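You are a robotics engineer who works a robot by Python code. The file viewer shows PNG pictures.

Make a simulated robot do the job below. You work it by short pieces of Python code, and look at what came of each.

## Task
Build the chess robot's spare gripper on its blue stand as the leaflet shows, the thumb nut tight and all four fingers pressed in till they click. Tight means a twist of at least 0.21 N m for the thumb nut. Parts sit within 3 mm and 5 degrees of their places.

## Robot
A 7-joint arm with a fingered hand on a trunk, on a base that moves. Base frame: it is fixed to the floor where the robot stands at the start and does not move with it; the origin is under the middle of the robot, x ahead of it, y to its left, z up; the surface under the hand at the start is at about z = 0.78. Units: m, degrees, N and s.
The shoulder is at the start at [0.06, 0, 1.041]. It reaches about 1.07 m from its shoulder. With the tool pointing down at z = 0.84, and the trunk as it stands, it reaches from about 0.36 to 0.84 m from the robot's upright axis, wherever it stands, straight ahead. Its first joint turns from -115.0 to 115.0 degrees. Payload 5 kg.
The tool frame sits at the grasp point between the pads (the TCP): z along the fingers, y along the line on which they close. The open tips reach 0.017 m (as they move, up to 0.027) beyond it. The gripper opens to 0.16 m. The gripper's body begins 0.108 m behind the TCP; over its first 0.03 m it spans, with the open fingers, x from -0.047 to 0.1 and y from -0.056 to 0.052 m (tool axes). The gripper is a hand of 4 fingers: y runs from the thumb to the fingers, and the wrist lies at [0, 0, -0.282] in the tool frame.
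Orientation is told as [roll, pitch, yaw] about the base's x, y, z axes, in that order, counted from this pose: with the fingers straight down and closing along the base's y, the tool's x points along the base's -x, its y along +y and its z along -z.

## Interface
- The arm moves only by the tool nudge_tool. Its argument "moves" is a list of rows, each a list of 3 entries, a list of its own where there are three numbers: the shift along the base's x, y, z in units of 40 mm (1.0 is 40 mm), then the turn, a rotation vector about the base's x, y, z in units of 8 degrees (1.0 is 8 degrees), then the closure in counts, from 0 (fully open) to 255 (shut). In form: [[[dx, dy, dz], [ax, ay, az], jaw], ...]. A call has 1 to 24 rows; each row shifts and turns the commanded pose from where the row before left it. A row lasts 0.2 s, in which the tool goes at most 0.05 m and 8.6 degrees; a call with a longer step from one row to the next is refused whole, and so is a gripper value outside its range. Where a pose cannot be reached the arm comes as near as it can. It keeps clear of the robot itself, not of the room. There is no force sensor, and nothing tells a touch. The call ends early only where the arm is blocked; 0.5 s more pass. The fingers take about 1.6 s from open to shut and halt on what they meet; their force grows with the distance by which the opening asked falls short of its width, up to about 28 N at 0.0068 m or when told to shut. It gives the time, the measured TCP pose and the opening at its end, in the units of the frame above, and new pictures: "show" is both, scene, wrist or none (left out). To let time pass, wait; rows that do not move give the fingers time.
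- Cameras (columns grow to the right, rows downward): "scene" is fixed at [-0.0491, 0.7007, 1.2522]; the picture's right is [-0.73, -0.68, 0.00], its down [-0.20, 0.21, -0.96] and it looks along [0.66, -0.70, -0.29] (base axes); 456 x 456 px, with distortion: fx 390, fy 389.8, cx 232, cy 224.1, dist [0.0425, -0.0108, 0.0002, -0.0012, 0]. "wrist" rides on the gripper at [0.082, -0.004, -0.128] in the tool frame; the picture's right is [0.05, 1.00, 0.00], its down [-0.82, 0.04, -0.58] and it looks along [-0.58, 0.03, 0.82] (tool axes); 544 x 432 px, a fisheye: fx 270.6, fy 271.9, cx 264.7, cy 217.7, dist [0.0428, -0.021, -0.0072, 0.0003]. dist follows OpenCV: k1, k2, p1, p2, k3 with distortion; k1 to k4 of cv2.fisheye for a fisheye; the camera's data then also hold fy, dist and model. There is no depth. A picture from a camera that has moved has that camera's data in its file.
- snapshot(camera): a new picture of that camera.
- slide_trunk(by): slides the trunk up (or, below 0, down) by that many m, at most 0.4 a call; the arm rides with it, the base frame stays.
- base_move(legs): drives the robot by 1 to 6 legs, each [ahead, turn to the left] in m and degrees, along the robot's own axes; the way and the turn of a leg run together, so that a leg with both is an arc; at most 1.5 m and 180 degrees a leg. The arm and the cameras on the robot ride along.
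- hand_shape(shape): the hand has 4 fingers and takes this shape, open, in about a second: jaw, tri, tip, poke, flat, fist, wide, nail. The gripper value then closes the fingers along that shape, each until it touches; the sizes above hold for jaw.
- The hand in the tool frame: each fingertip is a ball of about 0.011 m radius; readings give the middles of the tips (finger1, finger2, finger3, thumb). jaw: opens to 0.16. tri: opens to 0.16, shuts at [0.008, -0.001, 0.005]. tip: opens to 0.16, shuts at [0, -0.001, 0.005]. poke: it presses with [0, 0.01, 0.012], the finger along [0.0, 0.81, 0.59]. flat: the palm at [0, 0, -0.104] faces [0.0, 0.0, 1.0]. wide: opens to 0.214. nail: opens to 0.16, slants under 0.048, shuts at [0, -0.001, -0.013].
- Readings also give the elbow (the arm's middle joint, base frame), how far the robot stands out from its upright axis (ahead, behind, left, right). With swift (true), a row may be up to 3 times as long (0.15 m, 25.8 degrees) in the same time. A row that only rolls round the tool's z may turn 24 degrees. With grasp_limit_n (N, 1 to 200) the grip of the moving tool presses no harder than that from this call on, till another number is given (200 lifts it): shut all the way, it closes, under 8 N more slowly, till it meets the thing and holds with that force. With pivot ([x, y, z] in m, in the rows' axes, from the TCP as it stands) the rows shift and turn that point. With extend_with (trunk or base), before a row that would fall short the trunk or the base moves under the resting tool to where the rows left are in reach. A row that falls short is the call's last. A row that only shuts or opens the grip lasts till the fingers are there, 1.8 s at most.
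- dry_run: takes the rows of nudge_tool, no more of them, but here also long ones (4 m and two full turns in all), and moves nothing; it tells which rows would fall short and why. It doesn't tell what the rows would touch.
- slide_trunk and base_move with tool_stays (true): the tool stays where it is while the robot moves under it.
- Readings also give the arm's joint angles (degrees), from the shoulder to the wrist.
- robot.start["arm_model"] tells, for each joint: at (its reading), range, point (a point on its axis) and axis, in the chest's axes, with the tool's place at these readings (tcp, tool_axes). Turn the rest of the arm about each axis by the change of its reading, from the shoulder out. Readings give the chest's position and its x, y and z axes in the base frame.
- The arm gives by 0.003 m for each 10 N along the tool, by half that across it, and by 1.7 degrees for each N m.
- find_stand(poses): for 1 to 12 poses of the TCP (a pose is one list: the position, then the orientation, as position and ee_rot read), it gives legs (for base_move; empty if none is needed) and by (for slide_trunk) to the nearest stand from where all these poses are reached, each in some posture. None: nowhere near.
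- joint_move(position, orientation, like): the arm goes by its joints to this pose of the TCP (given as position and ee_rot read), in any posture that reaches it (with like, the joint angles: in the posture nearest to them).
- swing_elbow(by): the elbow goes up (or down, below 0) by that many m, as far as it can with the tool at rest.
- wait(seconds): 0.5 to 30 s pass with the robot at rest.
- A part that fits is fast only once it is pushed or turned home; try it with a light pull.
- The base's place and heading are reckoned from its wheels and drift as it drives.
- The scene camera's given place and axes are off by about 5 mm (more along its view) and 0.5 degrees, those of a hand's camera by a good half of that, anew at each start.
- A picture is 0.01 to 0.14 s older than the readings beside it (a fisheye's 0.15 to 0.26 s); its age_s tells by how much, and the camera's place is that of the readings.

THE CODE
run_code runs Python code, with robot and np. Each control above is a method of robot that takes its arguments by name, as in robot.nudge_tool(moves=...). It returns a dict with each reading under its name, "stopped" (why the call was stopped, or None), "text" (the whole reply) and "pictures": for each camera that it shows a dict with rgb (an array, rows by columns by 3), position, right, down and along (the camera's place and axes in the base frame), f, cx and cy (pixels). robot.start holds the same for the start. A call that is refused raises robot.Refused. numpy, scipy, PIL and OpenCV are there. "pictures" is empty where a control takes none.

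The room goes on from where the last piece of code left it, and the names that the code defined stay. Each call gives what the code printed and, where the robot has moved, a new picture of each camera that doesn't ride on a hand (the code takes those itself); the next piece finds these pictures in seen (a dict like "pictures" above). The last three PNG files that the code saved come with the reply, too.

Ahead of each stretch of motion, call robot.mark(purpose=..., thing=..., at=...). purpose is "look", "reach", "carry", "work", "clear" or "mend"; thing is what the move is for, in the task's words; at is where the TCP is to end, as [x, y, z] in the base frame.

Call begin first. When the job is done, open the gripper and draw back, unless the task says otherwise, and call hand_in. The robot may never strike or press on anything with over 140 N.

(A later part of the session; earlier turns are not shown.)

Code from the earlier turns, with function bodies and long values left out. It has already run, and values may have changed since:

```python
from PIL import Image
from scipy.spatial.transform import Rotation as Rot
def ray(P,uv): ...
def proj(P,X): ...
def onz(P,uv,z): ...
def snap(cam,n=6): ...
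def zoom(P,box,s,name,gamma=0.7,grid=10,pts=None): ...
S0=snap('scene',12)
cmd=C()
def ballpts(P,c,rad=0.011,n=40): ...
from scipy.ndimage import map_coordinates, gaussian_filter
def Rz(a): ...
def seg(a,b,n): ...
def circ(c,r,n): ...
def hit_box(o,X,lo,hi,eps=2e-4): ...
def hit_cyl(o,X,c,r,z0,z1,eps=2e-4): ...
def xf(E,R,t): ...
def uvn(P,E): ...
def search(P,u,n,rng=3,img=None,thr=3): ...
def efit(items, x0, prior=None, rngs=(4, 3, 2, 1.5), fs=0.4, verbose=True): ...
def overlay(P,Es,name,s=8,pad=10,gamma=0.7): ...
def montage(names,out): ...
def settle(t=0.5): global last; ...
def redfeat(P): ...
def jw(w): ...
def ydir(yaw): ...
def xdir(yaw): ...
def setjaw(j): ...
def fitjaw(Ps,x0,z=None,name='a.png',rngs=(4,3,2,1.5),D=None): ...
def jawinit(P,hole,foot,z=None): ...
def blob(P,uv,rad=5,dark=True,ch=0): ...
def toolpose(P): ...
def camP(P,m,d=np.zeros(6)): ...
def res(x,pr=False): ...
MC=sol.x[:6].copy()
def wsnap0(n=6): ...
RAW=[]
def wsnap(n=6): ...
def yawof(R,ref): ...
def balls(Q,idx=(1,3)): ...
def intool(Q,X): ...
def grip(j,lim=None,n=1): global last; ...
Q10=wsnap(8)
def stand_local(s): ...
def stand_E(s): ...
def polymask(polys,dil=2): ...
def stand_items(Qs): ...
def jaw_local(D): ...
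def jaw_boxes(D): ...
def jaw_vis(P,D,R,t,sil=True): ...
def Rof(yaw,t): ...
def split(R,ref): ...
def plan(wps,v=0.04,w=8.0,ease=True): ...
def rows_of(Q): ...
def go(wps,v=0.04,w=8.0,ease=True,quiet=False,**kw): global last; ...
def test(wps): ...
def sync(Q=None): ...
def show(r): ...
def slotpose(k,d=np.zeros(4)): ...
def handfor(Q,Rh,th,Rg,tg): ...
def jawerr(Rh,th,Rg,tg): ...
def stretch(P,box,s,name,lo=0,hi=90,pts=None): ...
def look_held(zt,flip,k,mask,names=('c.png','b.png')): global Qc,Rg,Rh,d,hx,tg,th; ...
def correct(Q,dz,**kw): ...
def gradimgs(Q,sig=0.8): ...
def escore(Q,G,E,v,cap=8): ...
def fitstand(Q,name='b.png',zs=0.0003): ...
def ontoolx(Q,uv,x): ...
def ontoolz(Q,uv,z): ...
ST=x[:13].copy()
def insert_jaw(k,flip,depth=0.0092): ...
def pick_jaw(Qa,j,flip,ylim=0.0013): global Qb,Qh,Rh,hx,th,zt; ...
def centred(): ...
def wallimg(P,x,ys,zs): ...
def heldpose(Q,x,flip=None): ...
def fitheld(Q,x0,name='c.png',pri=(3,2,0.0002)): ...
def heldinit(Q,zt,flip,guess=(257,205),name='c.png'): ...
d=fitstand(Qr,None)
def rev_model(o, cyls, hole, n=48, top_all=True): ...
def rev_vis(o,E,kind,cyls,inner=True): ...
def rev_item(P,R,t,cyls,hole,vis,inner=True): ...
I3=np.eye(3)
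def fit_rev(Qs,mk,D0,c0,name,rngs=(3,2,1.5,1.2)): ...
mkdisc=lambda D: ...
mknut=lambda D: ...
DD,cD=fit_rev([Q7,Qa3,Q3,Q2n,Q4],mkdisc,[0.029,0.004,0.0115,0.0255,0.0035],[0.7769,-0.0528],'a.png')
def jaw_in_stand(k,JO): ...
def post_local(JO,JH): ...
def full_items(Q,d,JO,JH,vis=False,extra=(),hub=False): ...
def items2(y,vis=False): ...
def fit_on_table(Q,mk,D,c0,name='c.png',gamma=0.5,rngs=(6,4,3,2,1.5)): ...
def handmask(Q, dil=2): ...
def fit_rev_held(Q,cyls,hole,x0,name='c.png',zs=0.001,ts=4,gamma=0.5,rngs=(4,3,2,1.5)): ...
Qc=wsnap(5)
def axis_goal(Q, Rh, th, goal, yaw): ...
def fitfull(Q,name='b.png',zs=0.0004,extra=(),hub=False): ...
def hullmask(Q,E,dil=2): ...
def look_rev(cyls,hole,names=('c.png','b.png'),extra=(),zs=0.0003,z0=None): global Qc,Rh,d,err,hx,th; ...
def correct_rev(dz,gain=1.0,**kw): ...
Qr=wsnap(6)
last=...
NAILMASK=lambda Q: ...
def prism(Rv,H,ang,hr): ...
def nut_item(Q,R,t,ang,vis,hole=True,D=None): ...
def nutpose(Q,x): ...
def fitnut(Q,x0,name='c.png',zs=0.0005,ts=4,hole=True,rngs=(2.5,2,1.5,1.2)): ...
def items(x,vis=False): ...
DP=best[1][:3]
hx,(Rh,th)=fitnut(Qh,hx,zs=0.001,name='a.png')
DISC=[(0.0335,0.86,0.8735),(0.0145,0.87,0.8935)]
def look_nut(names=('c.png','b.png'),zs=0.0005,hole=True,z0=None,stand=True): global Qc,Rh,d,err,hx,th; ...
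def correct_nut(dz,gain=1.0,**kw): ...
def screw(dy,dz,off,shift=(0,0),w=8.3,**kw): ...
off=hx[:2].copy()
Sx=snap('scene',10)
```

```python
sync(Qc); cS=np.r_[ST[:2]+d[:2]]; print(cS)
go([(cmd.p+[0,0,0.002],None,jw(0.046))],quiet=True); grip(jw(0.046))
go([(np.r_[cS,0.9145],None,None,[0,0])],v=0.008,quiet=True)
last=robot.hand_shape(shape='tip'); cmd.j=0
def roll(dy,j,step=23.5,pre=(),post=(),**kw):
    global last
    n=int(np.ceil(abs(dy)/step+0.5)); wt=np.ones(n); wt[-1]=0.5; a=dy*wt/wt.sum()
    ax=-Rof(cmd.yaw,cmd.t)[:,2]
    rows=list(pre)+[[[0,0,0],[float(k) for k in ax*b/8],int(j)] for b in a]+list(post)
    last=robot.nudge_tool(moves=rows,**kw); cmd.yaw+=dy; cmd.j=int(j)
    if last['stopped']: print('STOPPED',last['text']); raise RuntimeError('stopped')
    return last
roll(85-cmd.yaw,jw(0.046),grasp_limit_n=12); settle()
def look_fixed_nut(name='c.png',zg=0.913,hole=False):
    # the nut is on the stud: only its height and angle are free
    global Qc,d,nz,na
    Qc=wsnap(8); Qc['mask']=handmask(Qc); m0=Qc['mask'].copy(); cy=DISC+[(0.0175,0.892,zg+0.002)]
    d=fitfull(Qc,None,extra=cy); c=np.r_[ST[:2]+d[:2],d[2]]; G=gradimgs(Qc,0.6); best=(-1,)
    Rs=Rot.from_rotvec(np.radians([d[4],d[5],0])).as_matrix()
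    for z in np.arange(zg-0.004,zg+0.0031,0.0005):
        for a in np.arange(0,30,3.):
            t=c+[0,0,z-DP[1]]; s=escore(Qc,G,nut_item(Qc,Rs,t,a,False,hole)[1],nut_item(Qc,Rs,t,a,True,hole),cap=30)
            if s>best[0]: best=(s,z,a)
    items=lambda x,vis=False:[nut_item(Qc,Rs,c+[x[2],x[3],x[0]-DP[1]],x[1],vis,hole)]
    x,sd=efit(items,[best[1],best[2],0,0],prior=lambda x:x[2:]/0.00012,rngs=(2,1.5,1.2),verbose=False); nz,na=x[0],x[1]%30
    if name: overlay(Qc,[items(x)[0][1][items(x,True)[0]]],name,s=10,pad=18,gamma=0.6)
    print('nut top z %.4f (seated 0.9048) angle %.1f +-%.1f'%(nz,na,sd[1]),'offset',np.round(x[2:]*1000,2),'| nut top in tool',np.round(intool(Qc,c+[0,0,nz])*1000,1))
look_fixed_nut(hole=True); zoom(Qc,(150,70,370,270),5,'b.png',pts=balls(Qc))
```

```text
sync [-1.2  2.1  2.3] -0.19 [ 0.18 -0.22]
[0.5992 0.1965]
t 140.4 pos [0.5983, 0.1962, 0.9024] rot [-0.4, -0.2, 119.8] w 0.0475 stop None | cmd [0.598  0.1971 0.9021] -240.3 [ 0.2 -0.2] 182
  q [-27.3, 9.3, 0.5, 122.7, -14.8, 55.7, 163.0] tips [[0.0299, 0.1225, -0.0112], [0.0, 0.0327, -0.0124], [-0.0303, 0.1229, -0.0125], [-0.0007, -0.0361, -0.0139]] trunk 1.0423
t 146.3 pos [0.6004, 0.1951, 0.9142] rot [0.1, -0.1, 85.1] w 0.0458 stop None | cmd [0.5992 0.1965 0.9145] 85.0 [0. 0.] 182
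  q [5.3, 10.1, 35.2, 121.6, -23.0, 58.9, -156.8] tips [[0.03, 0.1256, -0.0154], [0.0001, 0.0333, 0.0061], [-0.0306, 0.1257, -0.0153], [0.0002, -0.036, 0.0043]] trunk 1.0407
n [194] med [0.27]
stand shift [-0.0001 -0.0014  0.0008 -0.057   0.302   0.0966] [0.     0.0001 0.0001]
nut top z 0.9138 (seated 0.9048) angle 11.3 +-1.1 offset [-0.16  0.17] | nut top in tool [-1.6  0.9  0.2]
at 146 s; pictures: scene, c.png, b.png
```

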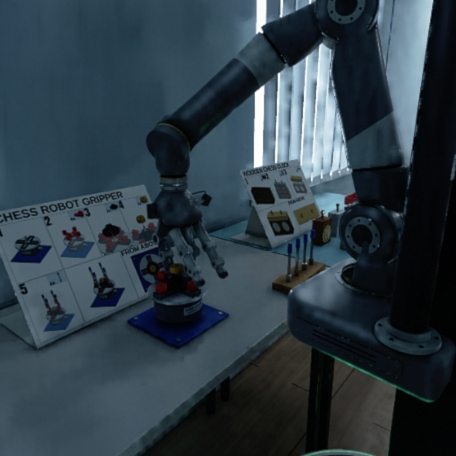

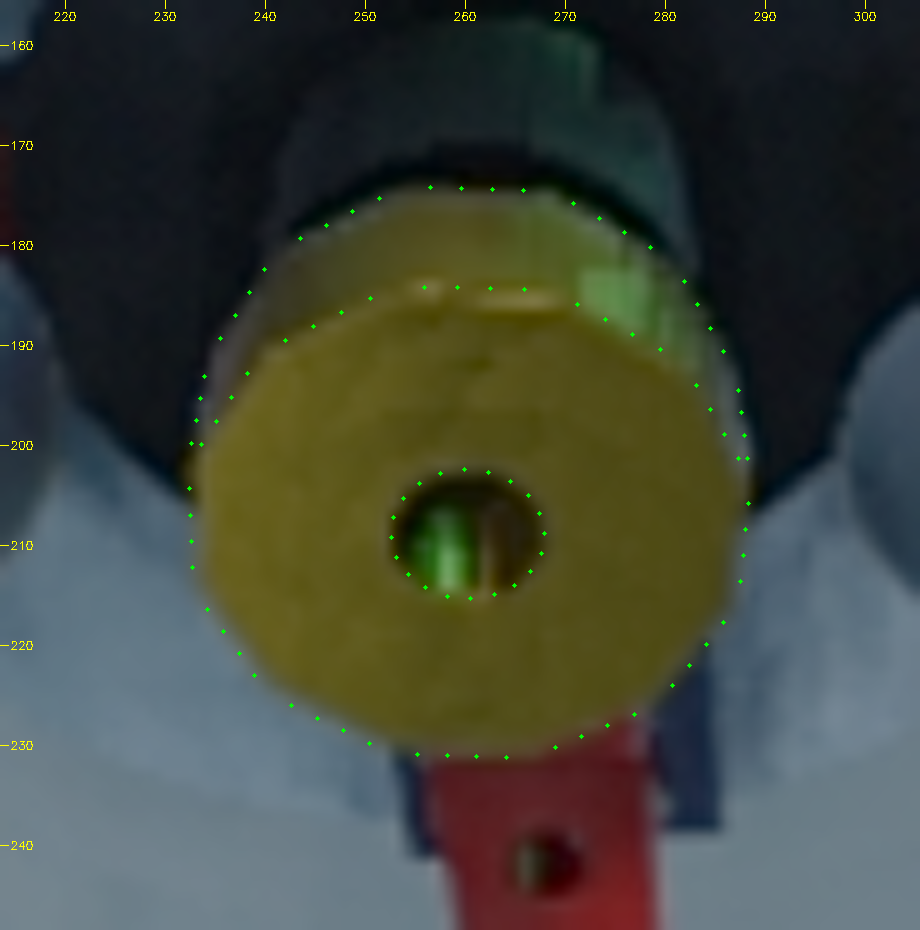

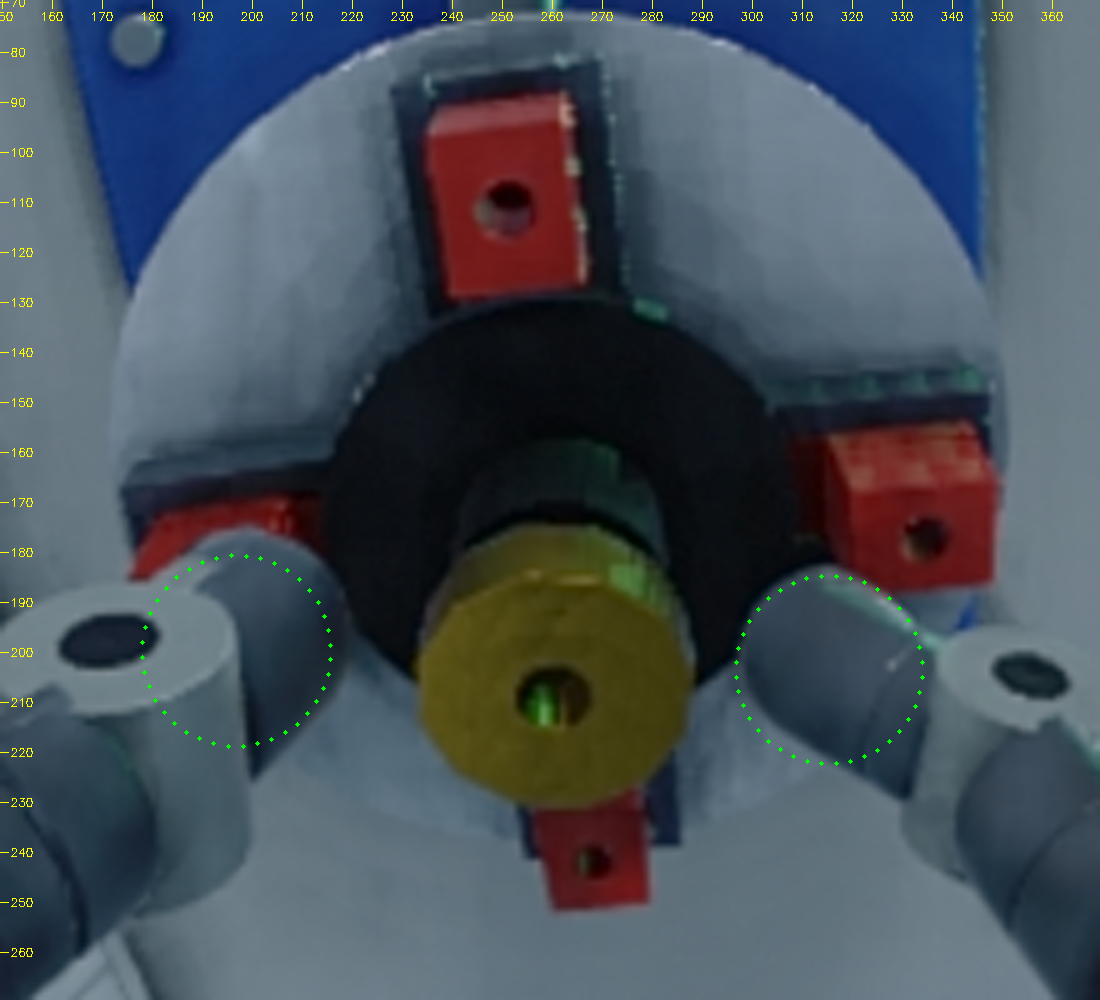

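```python
def stroke(press=0.0012,dy=-325,lim=12,step=18,top=-0.0003):
    e=intool(Qc,np.r_[ST[:2]+d[:2],d[2]+nz]); mv=Qc['tR']@(e-[0,-0.0004,top])
    pre=[[[float(k) for k in mv/0.04],[0,0,0],cmd.j],[[0,0,0],[0,0,0],255],[[0,0,-press/0.04],[0,0,0],255]]
    cmd.p=cmd.p+mv+[0,0,-press]
    roll(dy,255,step=step,pre=pre,grasp_limit_n=lim); show(last)
stroke(); settle(); look_fixed_nut(hole=True)
```

```text
t 152.1 pos [0.5987, 0.196, 0.9113] rot [0.4, -0.1, 120.0] w 0.0273 stop None | cmd [0.598  0.1982 0.9128] -240.0 [0. 0.] 255
  q [-26.3, 8.7, 1.5, 121.5, -15.6, 58.5, 162.1] tips [[0.03, 0.0953, 0.0053], [0.0003, 0.023, 0.0058], [-0.0294, 0.0932, 0.0033], [0.0001, -0.0248, 0.0033]] trunk 1.0407
t 152.6 pos [0.5987, 0.196, 0.9113] rot [0.4, -0.2, 119.9] w 0.0273 stop None | cmd [0.598  0.1982 0.9128] -240.0 [0. 0.] 255
  q [-26.3, 8.7, 1.4, 121.5, -15.6, 58.5, 162.1] tips [[0.03, 0.0953, 0.0053], [0.0003, 0.023, 0.0058], [-0.0294, 0.0932, 0.0033], [0.0001, -0.0248, 0.0033]] trunk 1.0407
n [185] med [0.28]
stand shift [-0.0001 -0.0018 -0.0005  0.058   0.1314  0.1981] [0.     0.0001 0.0001]
nut top z 0.9128 (seated 0.9048) angle 20.8 +-1.1 offset [-0.23  0.02] | nut top in tool [ 0.4  0.4 -1. ]
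at 153 s; pictures: scene, c.png
```

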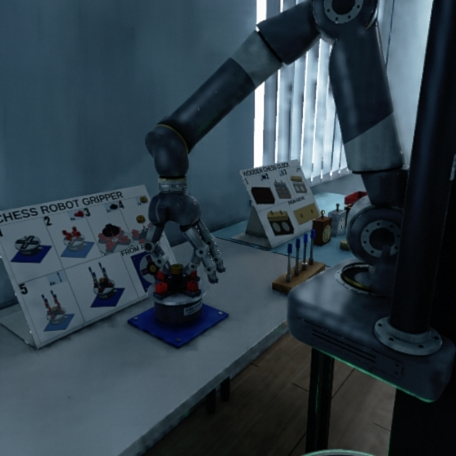

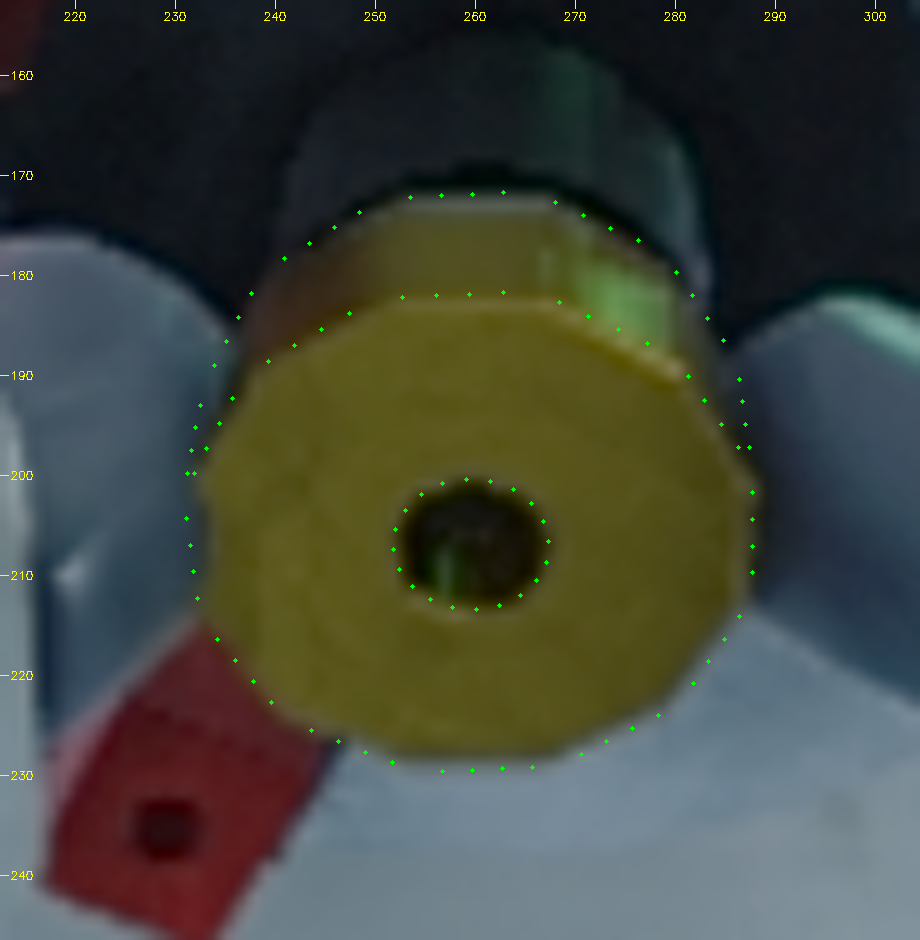

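```python
def unwind(to=85):
    roll(to-cmd.yaw,jw(0.046),pre=[[[0,0,0],[0,0,0],jw(0.046)]]); 
    global last
    last=robot.wait(seconds=0.5)
for i in range(3):
    unwind(); look_fixed_nut(None,zg=nz,hole=True)
    stroke(press=0.001,step=22)
    nz-=0.001
settle(); look_fixed_nut(zg=nz,hole=True)
```

```text
n [184] med [0.25]
stand shift [-0.0003 -0.001   0.0003  0.0509  0.3104  0.0486] [0.     0.0001 0.0001]
nut top z 0.9126 (seated 0.9048) angle 16.6 +-1.1 offset [-0.22  0.19] | nut top in tool [ 0.5 -0.6  0. ]
t 163.2 pos [0.5993, 0.1963, 0.9104] rot [0.4, -0.3, 120.2] w 0.0262 stop None | cmd [0.5982 0.1977 0.9115] -240.0 [0. 0.] 255
  q [-28.1, 8.8, -0.4, 121.7, -15.2, 58.2, 161.6] tips [[0.0296, 0.0929, 0.0051], [0.0002, 0.023, 0.0058], [-0.0298, 0.0961, 0.0036], [-0.0002, -0.0251, 0.0028]] trunk 1.0406
n [180] med [0.27]
stand shift [-0.0002 -0.0013 -0.0002  0.2012  0.2912  0.1163] [0.     0.0001 0.0001]
nut top z 0.9115 (seated 0.9048) angle 27.4 +-0.9 offset [-0.25  0.24] | nut top in tool [-0.1 -0.2 -0.6]
t 173.7 pos [0.5989, 0.1968, 0.91] rot [0.3, -0.3, 119.8] w 0.0273 stop None | cmd [0.598  0.1978 0.9108] -240.0 [0. 0.] 255
  q [-27.4, 8.9, 0.3, 121.6, -15.3, 58.3, 162.1] tips [[0.0299, 0.0954, 0.0044], [0.0002, 0.0224, 0.0065], [-0.0301, 0.0996, 0.0031], [0.0003, -0.025, 0.0034]] trunk 1.0409
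n [181] med [0.27]
stand shift [-0.0005 -0.0008  0.0004  0.0379  0.2587  0.1511] [0.     0.0001 0.0001]
nut top z 0.9103 (seated 0.9048) angle 10.0 +-1.0 offset [-0.28  0.2 ] | nut top in tool [-0.  -0.3  0.3]
t 183.8 pos [0.5972, 0.1984, 0.9096] rot [0.3, -0.3, 119.9] w 0.0257 stop None | cmd [0.5979 0.1978 0.9092] -240.0 [0. 0.] 255
  q [-29.2, 8.9, -1.4, 121.8, -14.7, 58.0, 161.8] tips [[0.0298, 0.0989, 0.0031], [0.0, 0.022, 0.0063], [-0.0296, 0.0961, 0.0036], [0.0001, -0.0254, 0.0038]] trunk 1.0413
t 184.3 pos [0.5972, 0.1985, 0.9096] rot [0.4, -0.4, 120.0] w 0.0257 stop None | cmd [0.5979 0.1978 0.9092] -240.0 [0. 0.] 255
  q [-29.2, 8.9, -1.4, 121.8, -14.7, 58.0, 161.7] tips [[0.0298, 0.0989, 0.0031], [0.0, 0.022, 0.0063], [-0.0296, 0.0961, 0.0036], [0.0001, -0.0254, 0.0038]] trunk 1.0413
n [185] med [0.3]
stand shift [ 0.0007 -0.0014  0.0006  0.0901  0.27    0.1695] [0.     0.0001 0.0001]
nut top z 0.9096 (seated 0.9048) angle 27.9 +-0.9 offset [-0.14  0.06] | nut top in tool [ 3.5 -0.4 -0.5]
at 184 s; pictures: scene, c.png
```

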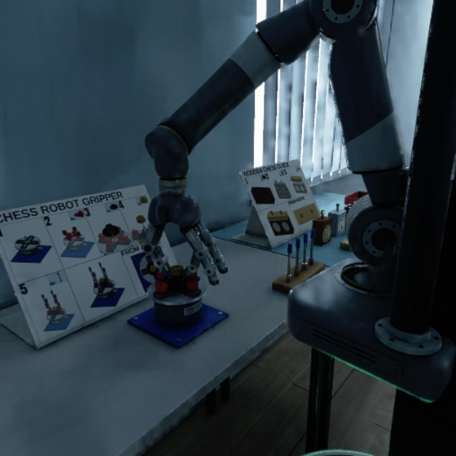

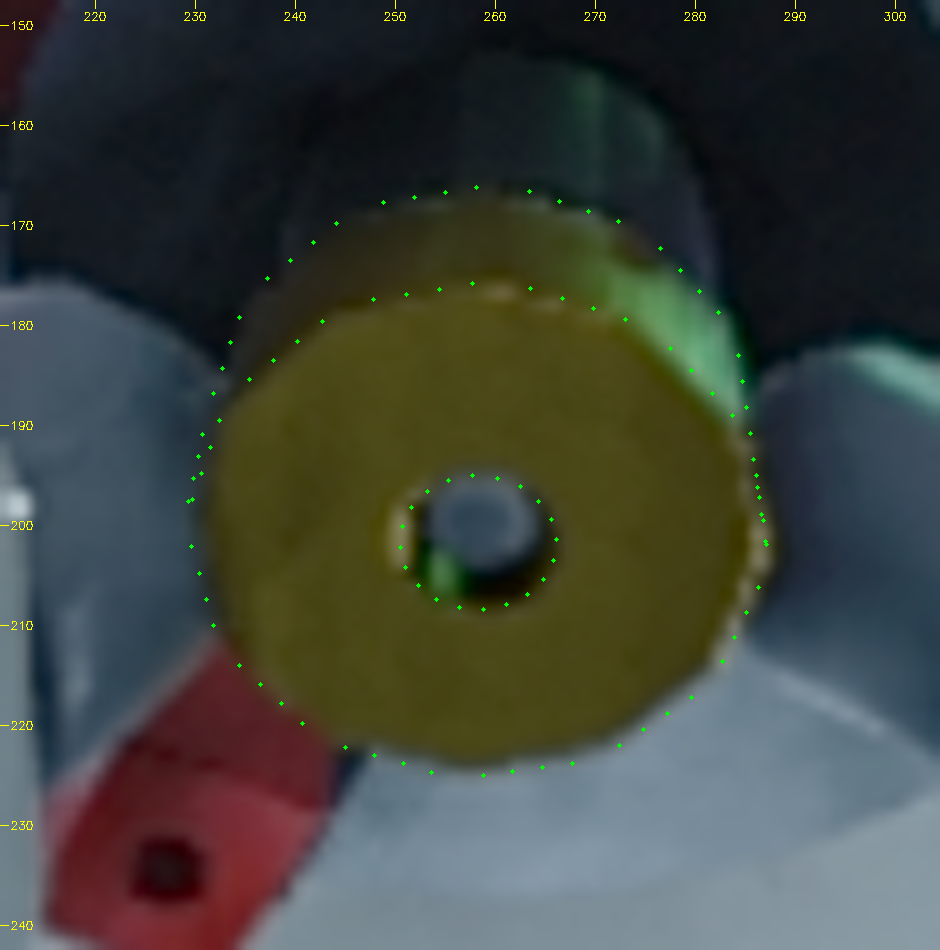

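```python
for i in range(3):
    unwind(); look_fixed_nut(None,zg=nz,hole=False)
    stroke(press=0.001,step=22)
    nz-=0.001
settle(); look_fixed_nut(zg=nz,hole=False)
```

```text
n [183] med [0.27]
stand shift [-0.0004 -0.0012  0.0001  0.1842  0.2264  0.2896] [0.     0.0001 0.0001]
nut top z 0.9095 (seated 0.9048) angle 2.9 +-0.8 offset [-0.25  0.15] | nut top in tool [ 0.  -0.1 -0.2]
t 194.5 pos [0.5974, 0.1985, 0.9078] rot [0.2, -0.3, 119.6] w 0.0273 stop None | cmd [0.5976 0.1978 0.9081] -240.0 [0. 0.] 255
  q [-30.1, 9.0, -2.3, 121.9, -14.5, 57.6, 162.1] tips [[0.0299, 0.0951, 0.0047], [-0.0008, 0.0225, 0.0064], [-0.0301, 0.0938, 0.0048], [0.0003, -0.0258, 0.0034]] trunk 1.0419
n [186] med [0.25]
stand shift [-0.001  -0.0011  0.0005  0.1836  0.2522  0.0188] [0.     0.0001 0.0001]
nut top z 0.9096 (seated 0.9048) angle 0.4 +-0.9 offset [0.02 0.17] | nut top in tool [-0.1 -0.5 -1.2]
t 204.5 pos [0.5965, 0.1985, 0.9065] rot [0.1, -0.5, 120.0] w 0.0268 stop None | cmd [0.5977 0.1979 0.908 ] -240.0 [0. 0.] 255
  q [-28.5, 9.0, -0.6, 122.0, -14.7, 57.5, 162.1] tips [[0.03, 0.0968, 0.0043], [0.0001, 0.0224, 0.0057], [-0.03, 0.0946, 0.0035], [0.0, -0.0258, 0.0035]] trunk 1.0418
n [186] med [0.27]
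stand shift [-0.0006 -0.0008  0.      0.1916  0.2375  0.0407] [0.     0.0001 0.0001]
nut top z 0.9095 (seated 0.9048) angle 29.0 +-0.9 offset [-0.05  0.18] | nut top in tool [ 0.3 -0.2 -1.7]
t 214.4 pos [0.5987, 0.1958, 0.9083] rot [0.2, -0.1, 119.9] w 0.0285 stop None | cmd [0.5975 0.1976 0.9084] -240.0 [0. 0.] 255
  q [-29.3, 8.9, -1.7, 122.0, -15.0, 57.6, 162.0] tips [[0.03, 0.0955, 0.0043], [-0.0001, 0.0234, 0.0056], [-0.0303, 0.1, 0.0033], [-0.0006, -0.0269, 0.004]] trunk 1.0418
t 214.9 pos [0.5987, 0.1959, 0.9083] rot [0.1, 0.1, 120.1] w 0.0285 stop None | cmd [0.5975 0.1976 0.9084] -240.0 [0. 0.] 255
  q [-29.3, 8.9, -1.6, 122.0, -15.0, 57.6, 161.9] tips [[0.03, 0.0955, 0.0043], [-0.0001, 0.0234, 0.0056], [-0.0303, 0.1, 0.0033], [-0.0006, -0.0269, 0.004]] trunk 1.0418
n [194] med [0.24]
stand shift [-0.0003 -0.0016  0.0006  0.3934  0.3108  0.0185] [0.     0.0001 0.0001]
nut top z 0.9096 (seated 0.9048) angle 1.0 +-0.9 offset [-0.03  0.13] | nut top in tool [-0.2 -0.6 -1.5]
at 215 s; pictures: scene, c.png
```

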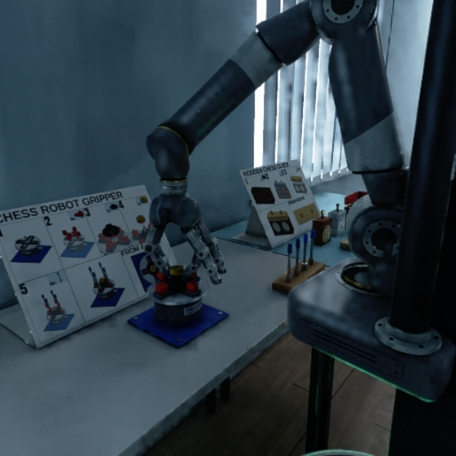

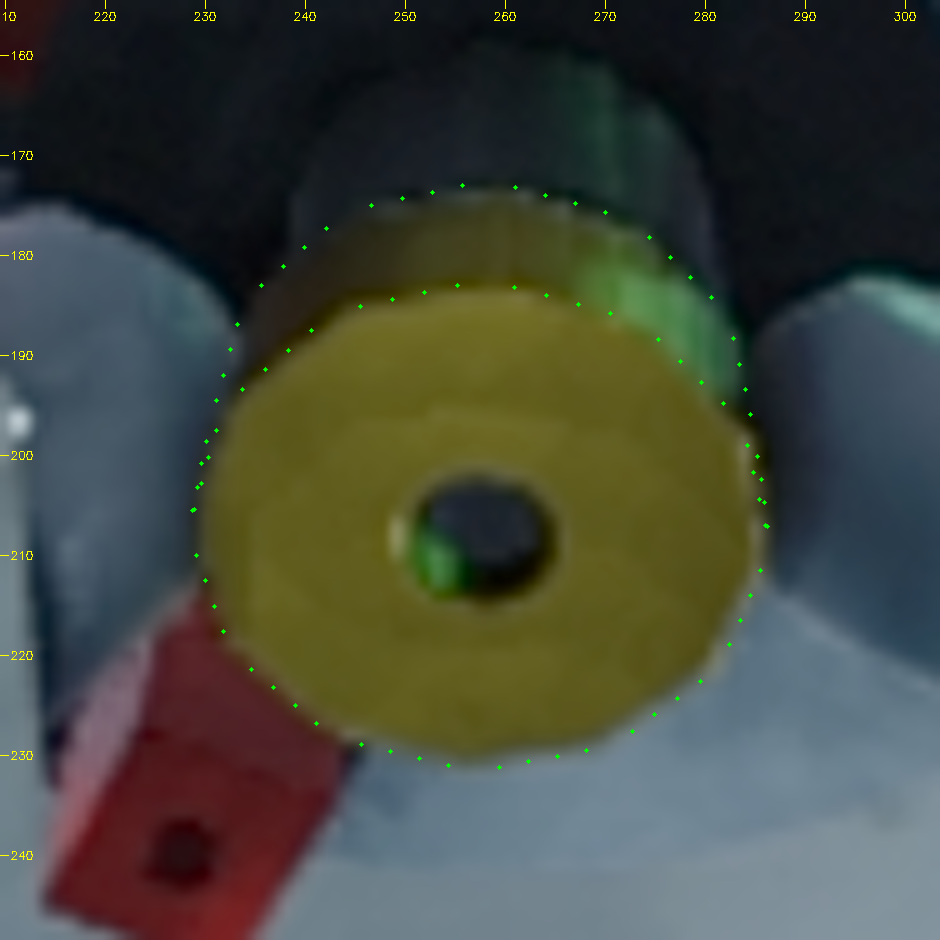

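```python
def fit_disc_on_stand(Q,d,name,top=False):
    c=np.r_[ST[:2]+d[:2],d[2]]; cy,h=mkdisc(DD); G=gradimgs(Q,0.6)
    def items(x,vis=False):
        it=rev_item(Q,I3,c+[x[1],x[2],x[0]],cy,None,vis)
        if vis and not top:
            E=items(x)[0][1]; it=it&~hit_cyl(Q['position'],E[:,:3],c[:2],0.0175,nz-0.0125+d[2],nz+0.001+d[2])
        return [it]
    zs=np.arange(0.862,0.876,0.0005); sc=[escore(Q,G,items([z,0,0])[0][1],items([z,0,0],True)[0],cap=30) for z in zs]
    x,sd=efit(items,[zs[np.argmax(sc)],0,0],prior=lambda x:x[1:]/0.0003,rngs=(2,1.5,1.2)); print('disc base z',x,sd)
    overlay(Q,[items(x)[0][1][items(x,True)[0]]],name,gamma=0.45)
Qx=wsnap(20); Qx['mask']=handmask(Qx); fit_disc_on_stand(Qx,d,'a.png')
dr=fitfull(Qr,None,extra=DISC); fit_disc_on_stand(Qr,dr,'b.png',top=True)
Sx=snap('scene',30); stretch(Sx,(155,250,200,300),16,'t0.png',0,70); zoom(S0,(82,255,128,310),14,'t1.png'); montage(['t0.png','t1.png'],'c.png'); Image.open('a.png').save('a.png');Image.open('b.png').save('b.png')
```

```text
n [34] med [0.15]
disc base z [ 0.8735 -0.0004 -0.0008] [0.0006 0.0001 0.0001]
n [239] med [0.2]
stand shift [ 0.0007 -0.0007  0.0009 -0.031   0.0398 -0.031 ] [0.     0.     0.0001]
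n [66] med [0.19]
disc base z [ 0.868  -0.0009 -0.0003] [0.0002 0.0001 0.0001]
at 215 s; pictures: c.png, a.png, b.png
```

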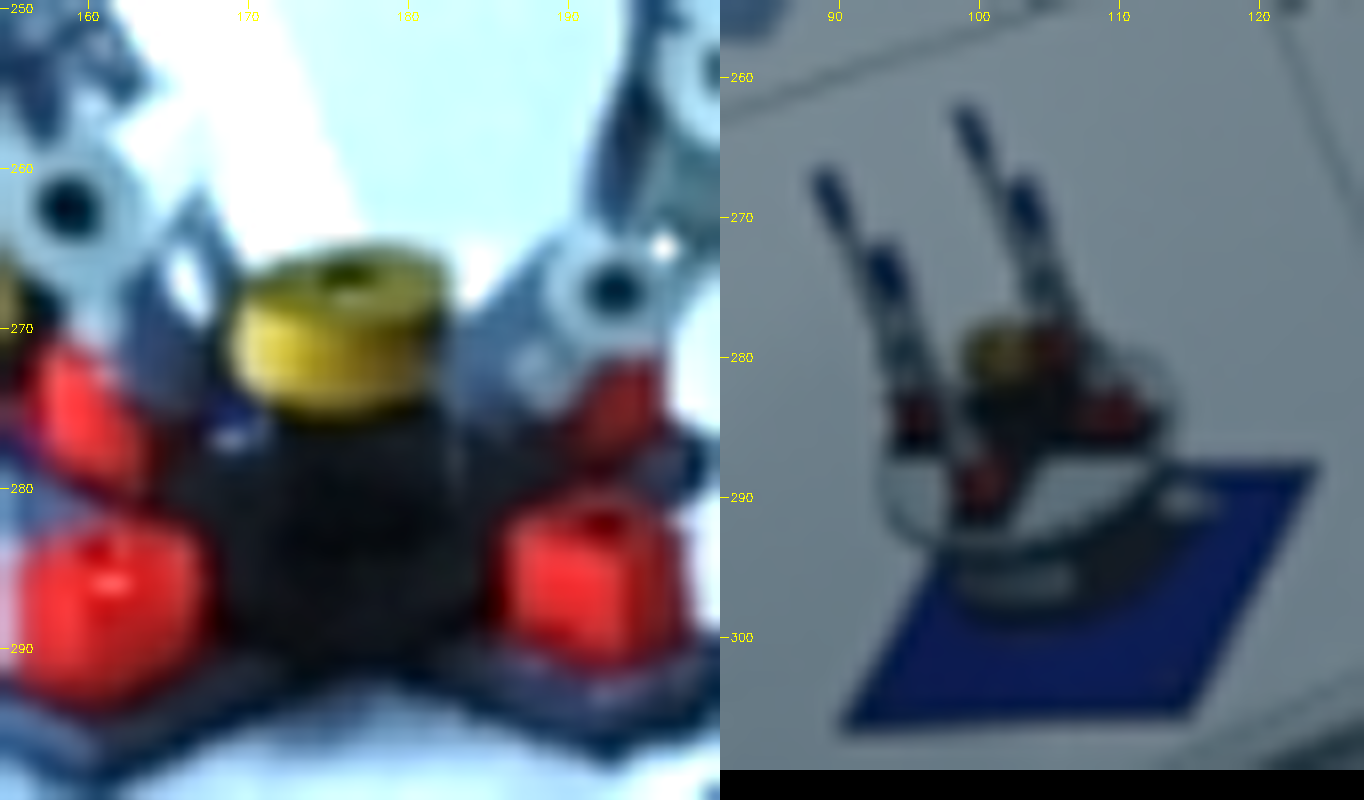

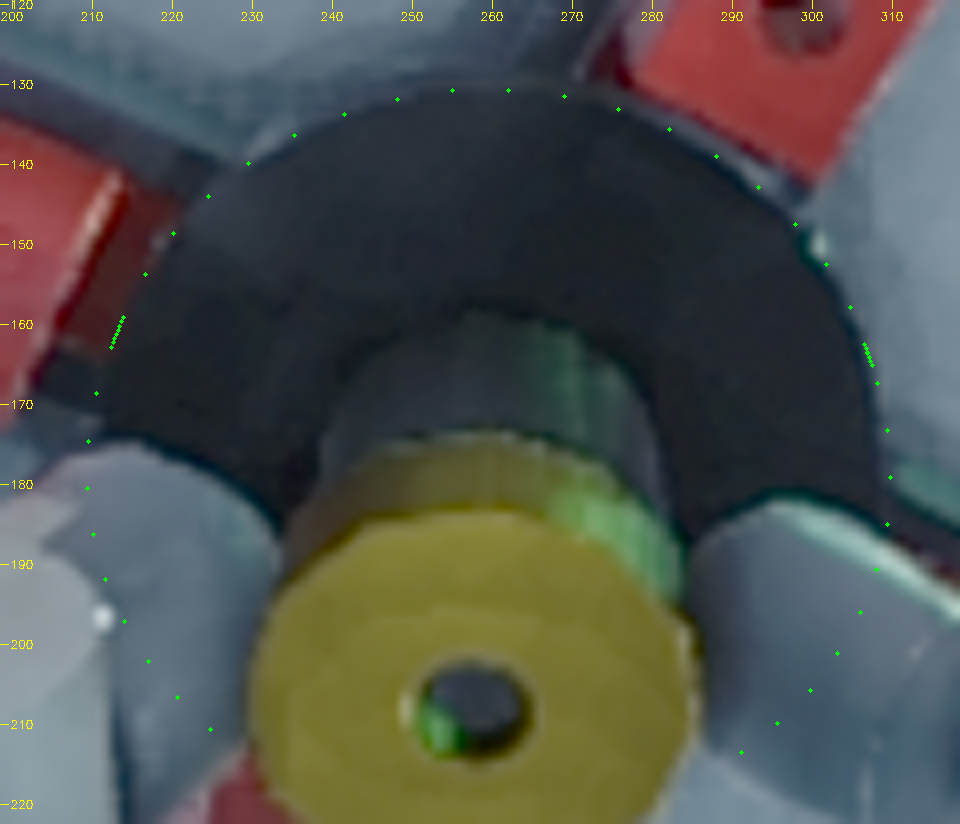

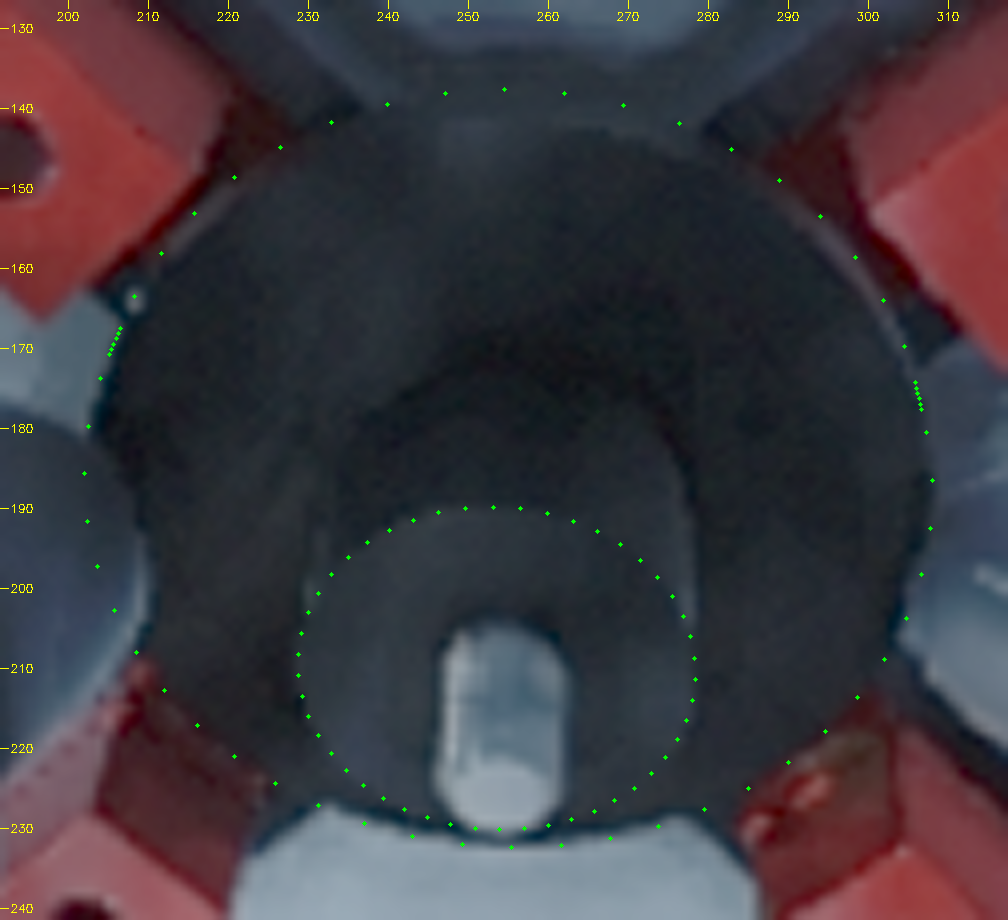

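```python
b0=np.array([0.7543,0.0518,0.7804]); b1=np.r_[onz(Q10,[(41,63)],0.7804)[0]]; print(b1)
eu=(b1-b0)/np.linalg.norm(b1-b0); nh=np.array([eu[1],-eu[0],0]); 
dd=ray(S0,[(144.5,184.5)])[0]; s=((b0-S0['position'])@eu)/(dd@eu); tc=S0['position']+s*dd; ev=tc-b0; ev-=eu*(ev@eu); print(tc,np.linalg.norm(ev)); ev/=np.linalg.norm(ev); ln=np.cross(eu,ev)
def onleaf(P,uv):
    dd=ray(P,uv); return P['position']+dd*(((b0-P['position'])@ln)/(dd@ln))[:,None]
X=onleaf(S0,[(101.5,279.5)])[0]; print(X,(X-b0)@eu,(X-b0)@ev)
for i,P in enumerate(RAW):
    u=proj(P,X)[0]
    if 10<u[0]<535 and 5<u[1]<358: print(i,np.round(u),round(float(np.linalg.norm(P['position']-X)),3),P['cmd'].round(3))
```

```text
[0.7183 0.4742 0.7804]
[0.8933 0.0636 1.0381] 0.2930453610211873
[0.7737 0.2832 0.8524] 0.22889690976693647 0.08185505020815359
15 [481. 153.] 0.256 [  0.597   0.245   0.903 -88.291]
16 [476. 159.] 0.259 [  0.597   0.244   0.896 -86.092]
17 [483. 163.] 0.252 [  0.598   0.244   0.885 -86.092]
18 [484. 164.] 0.252 [  0.598   0.244   0.885 -86.092]
22 [311. 334.] 0.366 [0.551 0.193 0.901 4.746]
23 [310. 337.] 0.366 [0.55  0.192 0.895 4.753]
24 [310. 343.] 0.362 [0.55  0.191 0.885 4.753]
25 [311. 345.] 0.361 [0.55  0.191 0.885 4.753]
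30 [515.  57.] 0.249 [  0.603   0.151   0.9   -84.792]
31 [516.  57.] 0.251 [  0.603   0.149   0.894 -84.246]
32 [521.  61.] 0.247 [  0.604   0.149   0.884 -84.246]
33 [524.  61.] 0.245 [  0.604   0.149   0.884 -84.246]
41 [415. 232.] 0.322 [  0.6     0.2     0.939 -40.   ]
42 [419. 230.] 0.32 [  0.6     0.2     0.933 -39.882]
43 [420. 233.] 0.317 [  0.6     0.199   0.932 -39.985]
44 [423. 233.] 0.313 [  0.6     0.199   0.927 -39.985]
45 [437. 255.] 0.295 [  0.6     0.2     0.893 -39.985]
46 [436. 256.] 0.294 [  0.6     0.2     0.893 -39.985]
53 [ 99. 250.] 0.305 [ 0.599  0.199  0.912 85.   ]
54 [ 98. 253.] 0.304 [ 0.598  0.197  0.905 84.906]
55 [ 98. 254.] 0.302 [ 0.599  0.197  0.902 84.906]
56 [348. 309.] 0.32 [ 0.601  0.196  0.9   -5.094]
57 [347. 309.] 0.32 [ 0.601  0.196  0.9   -5.094]
59 [ 39. 154.] 0.269 [   0.599    0.195    0.898 -240.094]
60 [104. 249.] 0.311 [ 0.599  0.197  0.914 85.   ]
61 [ 47. 151.] 0.275 [   0.598    0.198    0.913 -240.   ]
62 [101. 249.] 0.308 [ 0.598  0.198  0.913 85.   ]
63 [102. 251.] 0.307 [ 0.598  0.198  0.912 85.   ]
64 [102. 251.] 0.307 [ 0.598  0.198  0.911 85.   ]
65 [ 45. 149.] 0.272 [   0.598    0.198    0.909 -240.   ]
66 [101. 251.] 0.306 [ 0.598  0.198  0.909 85.   ]
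67 [100. 252.] 0.306 [ 0.598  0.198  0.908 85.   ]
68 [100. 253.] 0.306 [ 0.598  0.198  0.908 85.   ]
69 [ 44. 153.] 0.275 [   0.598    0.198    0.908 -240.   ]
70 [ 44. 153.] 0.275 [   0.598    0.198    0.908 -240.   ]
at 215 s; pictures: none, as the robot has not moved
```

```python
def flat(P,c,half=0.05,res=0.0002,hv=None):
    hv=half if hv is None else hv
    a,b=np.meshgrid(np.arange(half,-half,-res),np.arange(hv,-hv,-res)); Xs=c+a.reshape(-1,1)*eu+b.reshape(-1,1)*ev; u=proj(P,Xs)
    im=np.stack([map_coordinates(P['rgb'][...,k],[u[:,1],u[:,0]],order=3,mode='constant') for k in range(3)],-1).reshape(*a.shape,3); return im
ims=[flat(camP(RAW[i],MC),X,0.04) for i in (70,65,59,33,22,57)]
ims=[np.clip(255*(np.clip(m,0,255)/np.percentile(m,97))**0.65,0,255).astype(np.uint8) for m in ims]
Image.fromarray(np.vstack([np.hstack(ims[:3]),np.hstack(ims[3:])])).save('a.png')
```

```text
at 215 s; pictures: a.png
```

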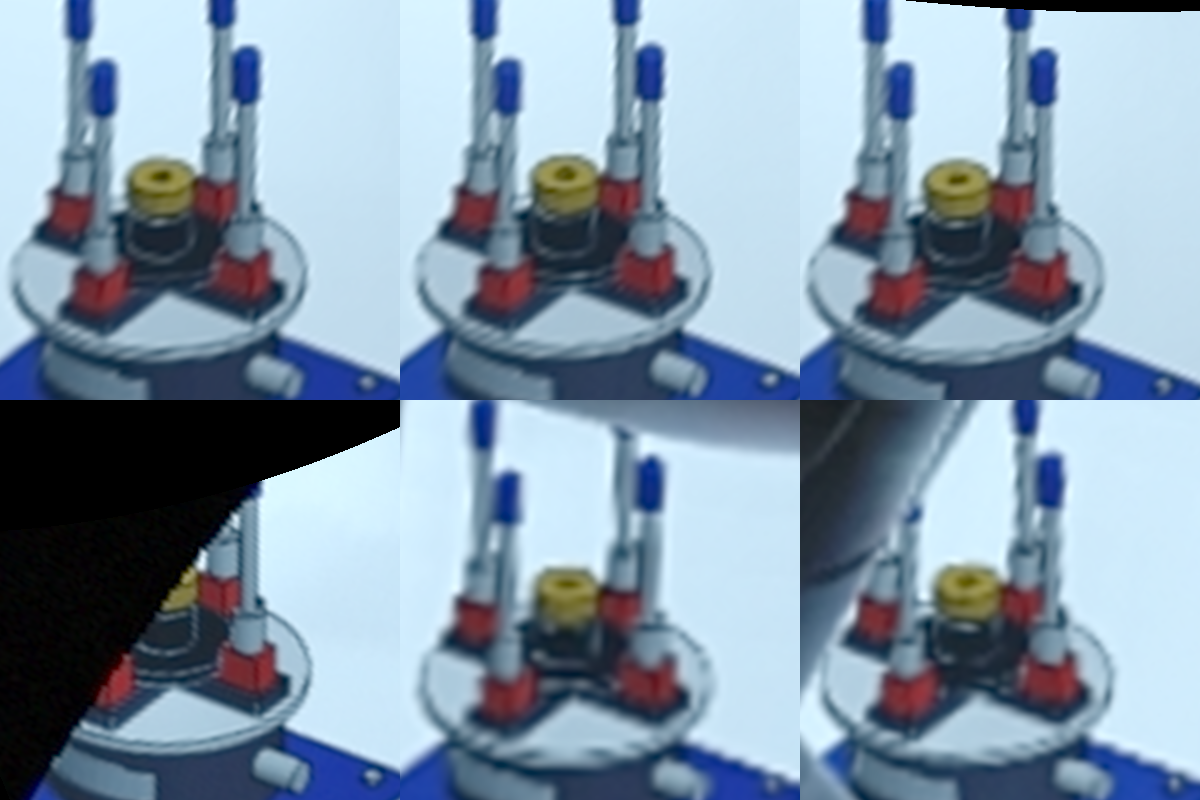

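```python
unwind(to=5); look_fixed_nut(None,zg=nz); na0=na
e=intool(Qc,np.r_[ST[:2]+d[:2],d[2]+nz]); mv=Qc['tR']@(e-[0,-0.0004,-0.0003])
last=robot.nudge_tool(moves=[[[float(k) for k in mv/0.04],[0,0,0],cmd.j],[[0,0,0],[0,0,0],255],[[0,0,0],[0,0,0],255]],grasp_limit_n=28); cmd.p=cmd.p+mv; cmd.j=255; show(last)
settle(); look_fixed_nut(None,zg=nz); ya=yawof(Qc['tR'],0)-d[3]; print('yaw against stand',ya)
roll(-30,255,step=8); show(last); settle(); look_fixed_nut(zg=nz); print('yaw against stand',yawof(Qc['tR'],0)-d[3])
```

```text
n [172] med [0.25]
stand shift [ 0.0003 -0.0011  0.0001 -0.0129  0.2739 -0.1533] [0.0001 0.     0.0001]
nut top z 0.9092 (seated 0.9048) angle 29.4 +-1.0 offset [0.14 0.16] | nut top in tool [-1.9  0.8 -1.2]
t 221.2 pos [0.5993, 0.1977, 0.9087] rot [0.2, -0.2, 4.5] w 0.0236 stop None | cmd [0.5993 0.1989 0.9093] 5.0 [0. 0.] 255
  q [-7.3, 9.5, 22.0, 122.0, -19.8, 57.3, -77.9] tips [[0.0297, 0.1078, -0.0031], [-0.0003, 0.0217, 0.006], [-0.0304, 0.1103, -0.0034], [-0.0002, -0.0252, 0.004]] trunk 1.0417
t 221.7 pos [0.5993, 0.1977, 0.9087] rot [0.2, -0.2, 4.5] w 0.0236 stop None | cmd [0.5993 0.1989 0.9093] 5.0 [0. 0.] 255
  q [-7.3, 9.5, 22.0, 122.0, -19.8, 57.2, -77.9] tips [[0.0303, 0.0957, 0.0043], [-0.0003, 0.0217, 0.006], [-0.0298, 0.1026, 0.0006], [-0.0002, -0.0252, 0.004]] trunk 1.0417
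n [202] med [0.23]
stand shift [-0.0005 -0.0006  0.0008  0.1816  0.036  -0.2063] [0.0001 0.     0.0001]
nut top z 0.9090 (seated 0.9048) angle 29.4 +-1.3 offset [0.09 0.08] | nut top in tool [ 0.3 -0.7 -0.9]
yaw against stand 4.3468574562485465
t 223.0 pos [0.5963, 0.1996, 0.9091] rot [0.1, 0.5, -25.1] w 0.0245 stop None | cmd [0.5993 0.1989 0.9093] -25.0 [0. 0.] 255
  q [-10.3, 9.3, 19.0, 122.1, -18.9, 57.7, -49.0] tips [[0.0299, 0.0962, 0.005], [-0.0003, 0.0217, 0.006], [-0.0295, 0.0982, 0.0041], [-0.0002, -0.0252, 0.004]] trunk 1.0418
t 223.5 pos [0.596, 0.1996, 0.9091] rot [0.2, 0.3, -25.0] w 0.0245 stop None | cmd [0.5993 0.1989 0.9093] -25.0 [0. 0.] 255
  q [-10.3, 9.2, 19.0, 122.2, -18.8, 57.6, -49.0] tips [[0.0299, 0.0962, 0.005], [-0.0003, 0.0217, 0.006], [-0.0295, 0.0982, 0.0041], [-0.0002, -0.0252, 0.004]] trunk 1.0417
n [193] med [0.24]
stand shift [-0.0001 -0.0009  0.0007  0.2854 -0.0464 -0.2599] [0.0001 0.     0.0001]
nut top z 0.9090 (seated 0.9048) angle 21.7 +-1.0 offset [0.17 0.06] | nut top in tool [-5.2 -0.8 -0.8]
yaw against stand -25.402563587156756
at 224 s; pictures: scene, c.png
```

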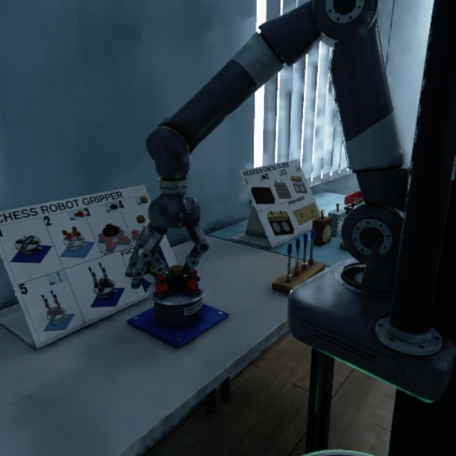

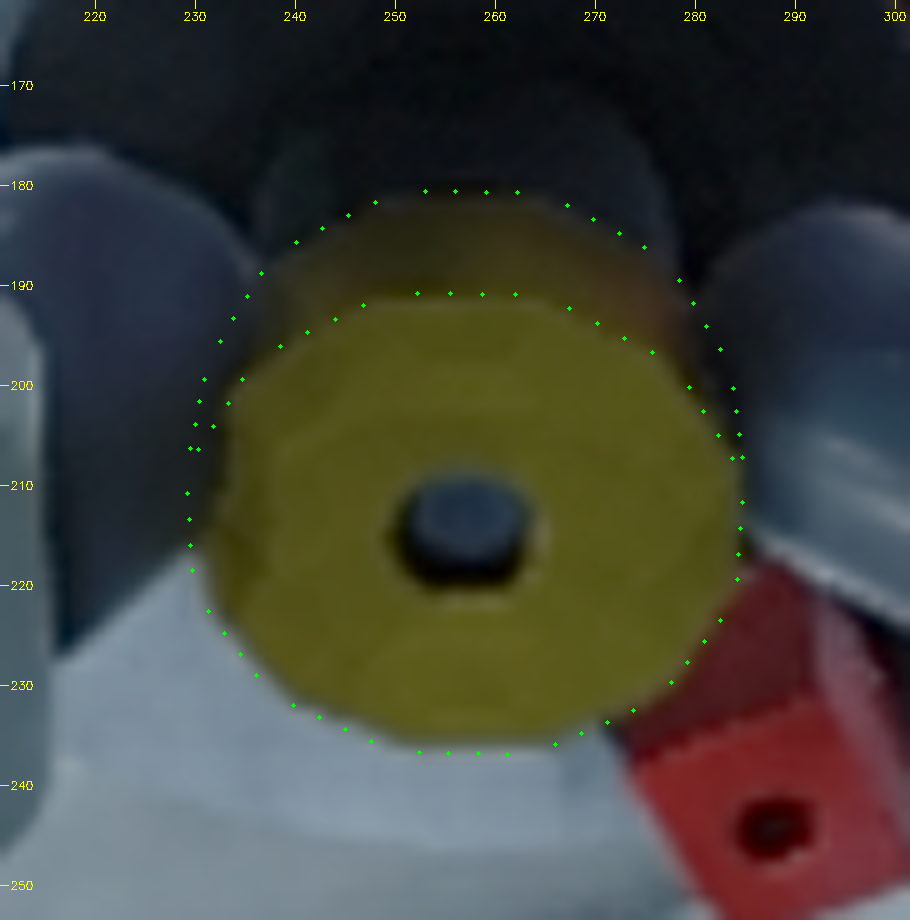

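```python
grip(jw(0.046)); settle(); look_fixed_nut(None,zg=nz)
e=intool(Qc,np.r_[ST[:2]+d[:2],d[2]+nz]); mv=Qc['tR']@(e-[0,-0.0004,-0.0003])
last=robot.nudge_tool(moves=[[[float(k) for k in mv/0.04],[0,0,0],cmd.j],[[0,0,0],[0,0,0],255],[[0,0,0],[0,0,0],255]],grasp_limit_n=28); cmd.p=cmd.p+mv; cmd.j=255
roll(-35,255,step=8); show(last); settle(); look_fixed_nut(zg=nz); print('yaw against stand',yawof(Qc['tR'],0)-d[3])
```

```text
t 225.0 pos [0.5995, 0.1963, 0.9091] rot [0.1, -0.1, -25.3] w 0.0477 stop None | cmd [0.5993 0.1989 0.9093] -25.0 [0. 0.] 182
  q [-10.3, 9.2, 18.9, 121.9, -19.2, 57.6, -48.7] tips [[0.0295, 0.1244, -0.014], [0.0002, 0.0339, 0.0059], [-0.0305, 0.1226, -0.0135], [-0.0005, -0.0355, 0.0043]] trunk 1.0418
t 225.5 pos [0.5994, 0.1963, 0.9091] rot [0.1, -0.1, -25.3] w 0.0477 stop None | cmd [0.5993 0.1989 0.9093] -25.0 [0. 0.] 182
  q [-10.3, 9.2, 18.9, 121.9, -19.2, 57.6, -48.7] tips [[0.0303, 0.1245, -0.0146], [0.0002, 0.0339, 0.0059], [-0.0301, 0.1248, -0.0145], [-0.0005, -0.0355, 0.0043]] trunk 1.0418
n [205] med [0.2]
stand shift [-0.0002 -0.0009 -0.0002  0.2872 -0.0415 -0.2005] [0.0001 0.     0.0001]
nut top z 0.9091 (seated 0.9048) angle 24.7 +-1.0 offset [0.21 0.02] | nut top in tool [-0.6 -0.5 -0. ]
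t 229.0 pos [0.6003, 0.1978, 0.9084] rot [0.4, 0.1, -59.6] w 0.027 stop None | cmd [0.5998 0.1986 0.9091] -60.0 [0. 0.] 255
  q [-13.5, 9.2, 15.3, 122.0, -18.3, 57.0, -15.0] tips [[0.0299, 0.099, 0.0032], [-0.0002, 0.0213, 0.0051], [-0.0297, 0.1021, 0.0015], [-0.0004, -0.0265, 0.0026]] trunk 1.0418
t 229.6 pos [0.6003, 0.1978, 0.9084] rot [0.4, 0.1, -59.6] w 0.027 stop None | cmd [0.5998 0.1986 0.9091] -60.0 [0. 0.] 255
  q [-13.5, 9.2, 15.3, 122.0, -18.2, 57.0, -15.0] tips [[0.0299, 0.099, 0.0032], [-0.0002, 0.0213, 0.0051], [-0.0297, 0.1021, 0.0015], [-0.0004, -0.0265, 0.0026]] trunk 1.0418
n [192] med [0.21]
stand shift [ 0.0002 -0.0007  0.0003  0.4247 -0.0577 -0.1961] [0.     0.0001 0.0001]
nut top z 0.9089 (seated 0.9048) angle 20.9 +-1.3 offset [-0.03 -0.13] | nut top in tool [-1.  -1.2 -1. ]
yaw against stand -59.98120788299753
at 230 s; pictures: scene, c.png
```

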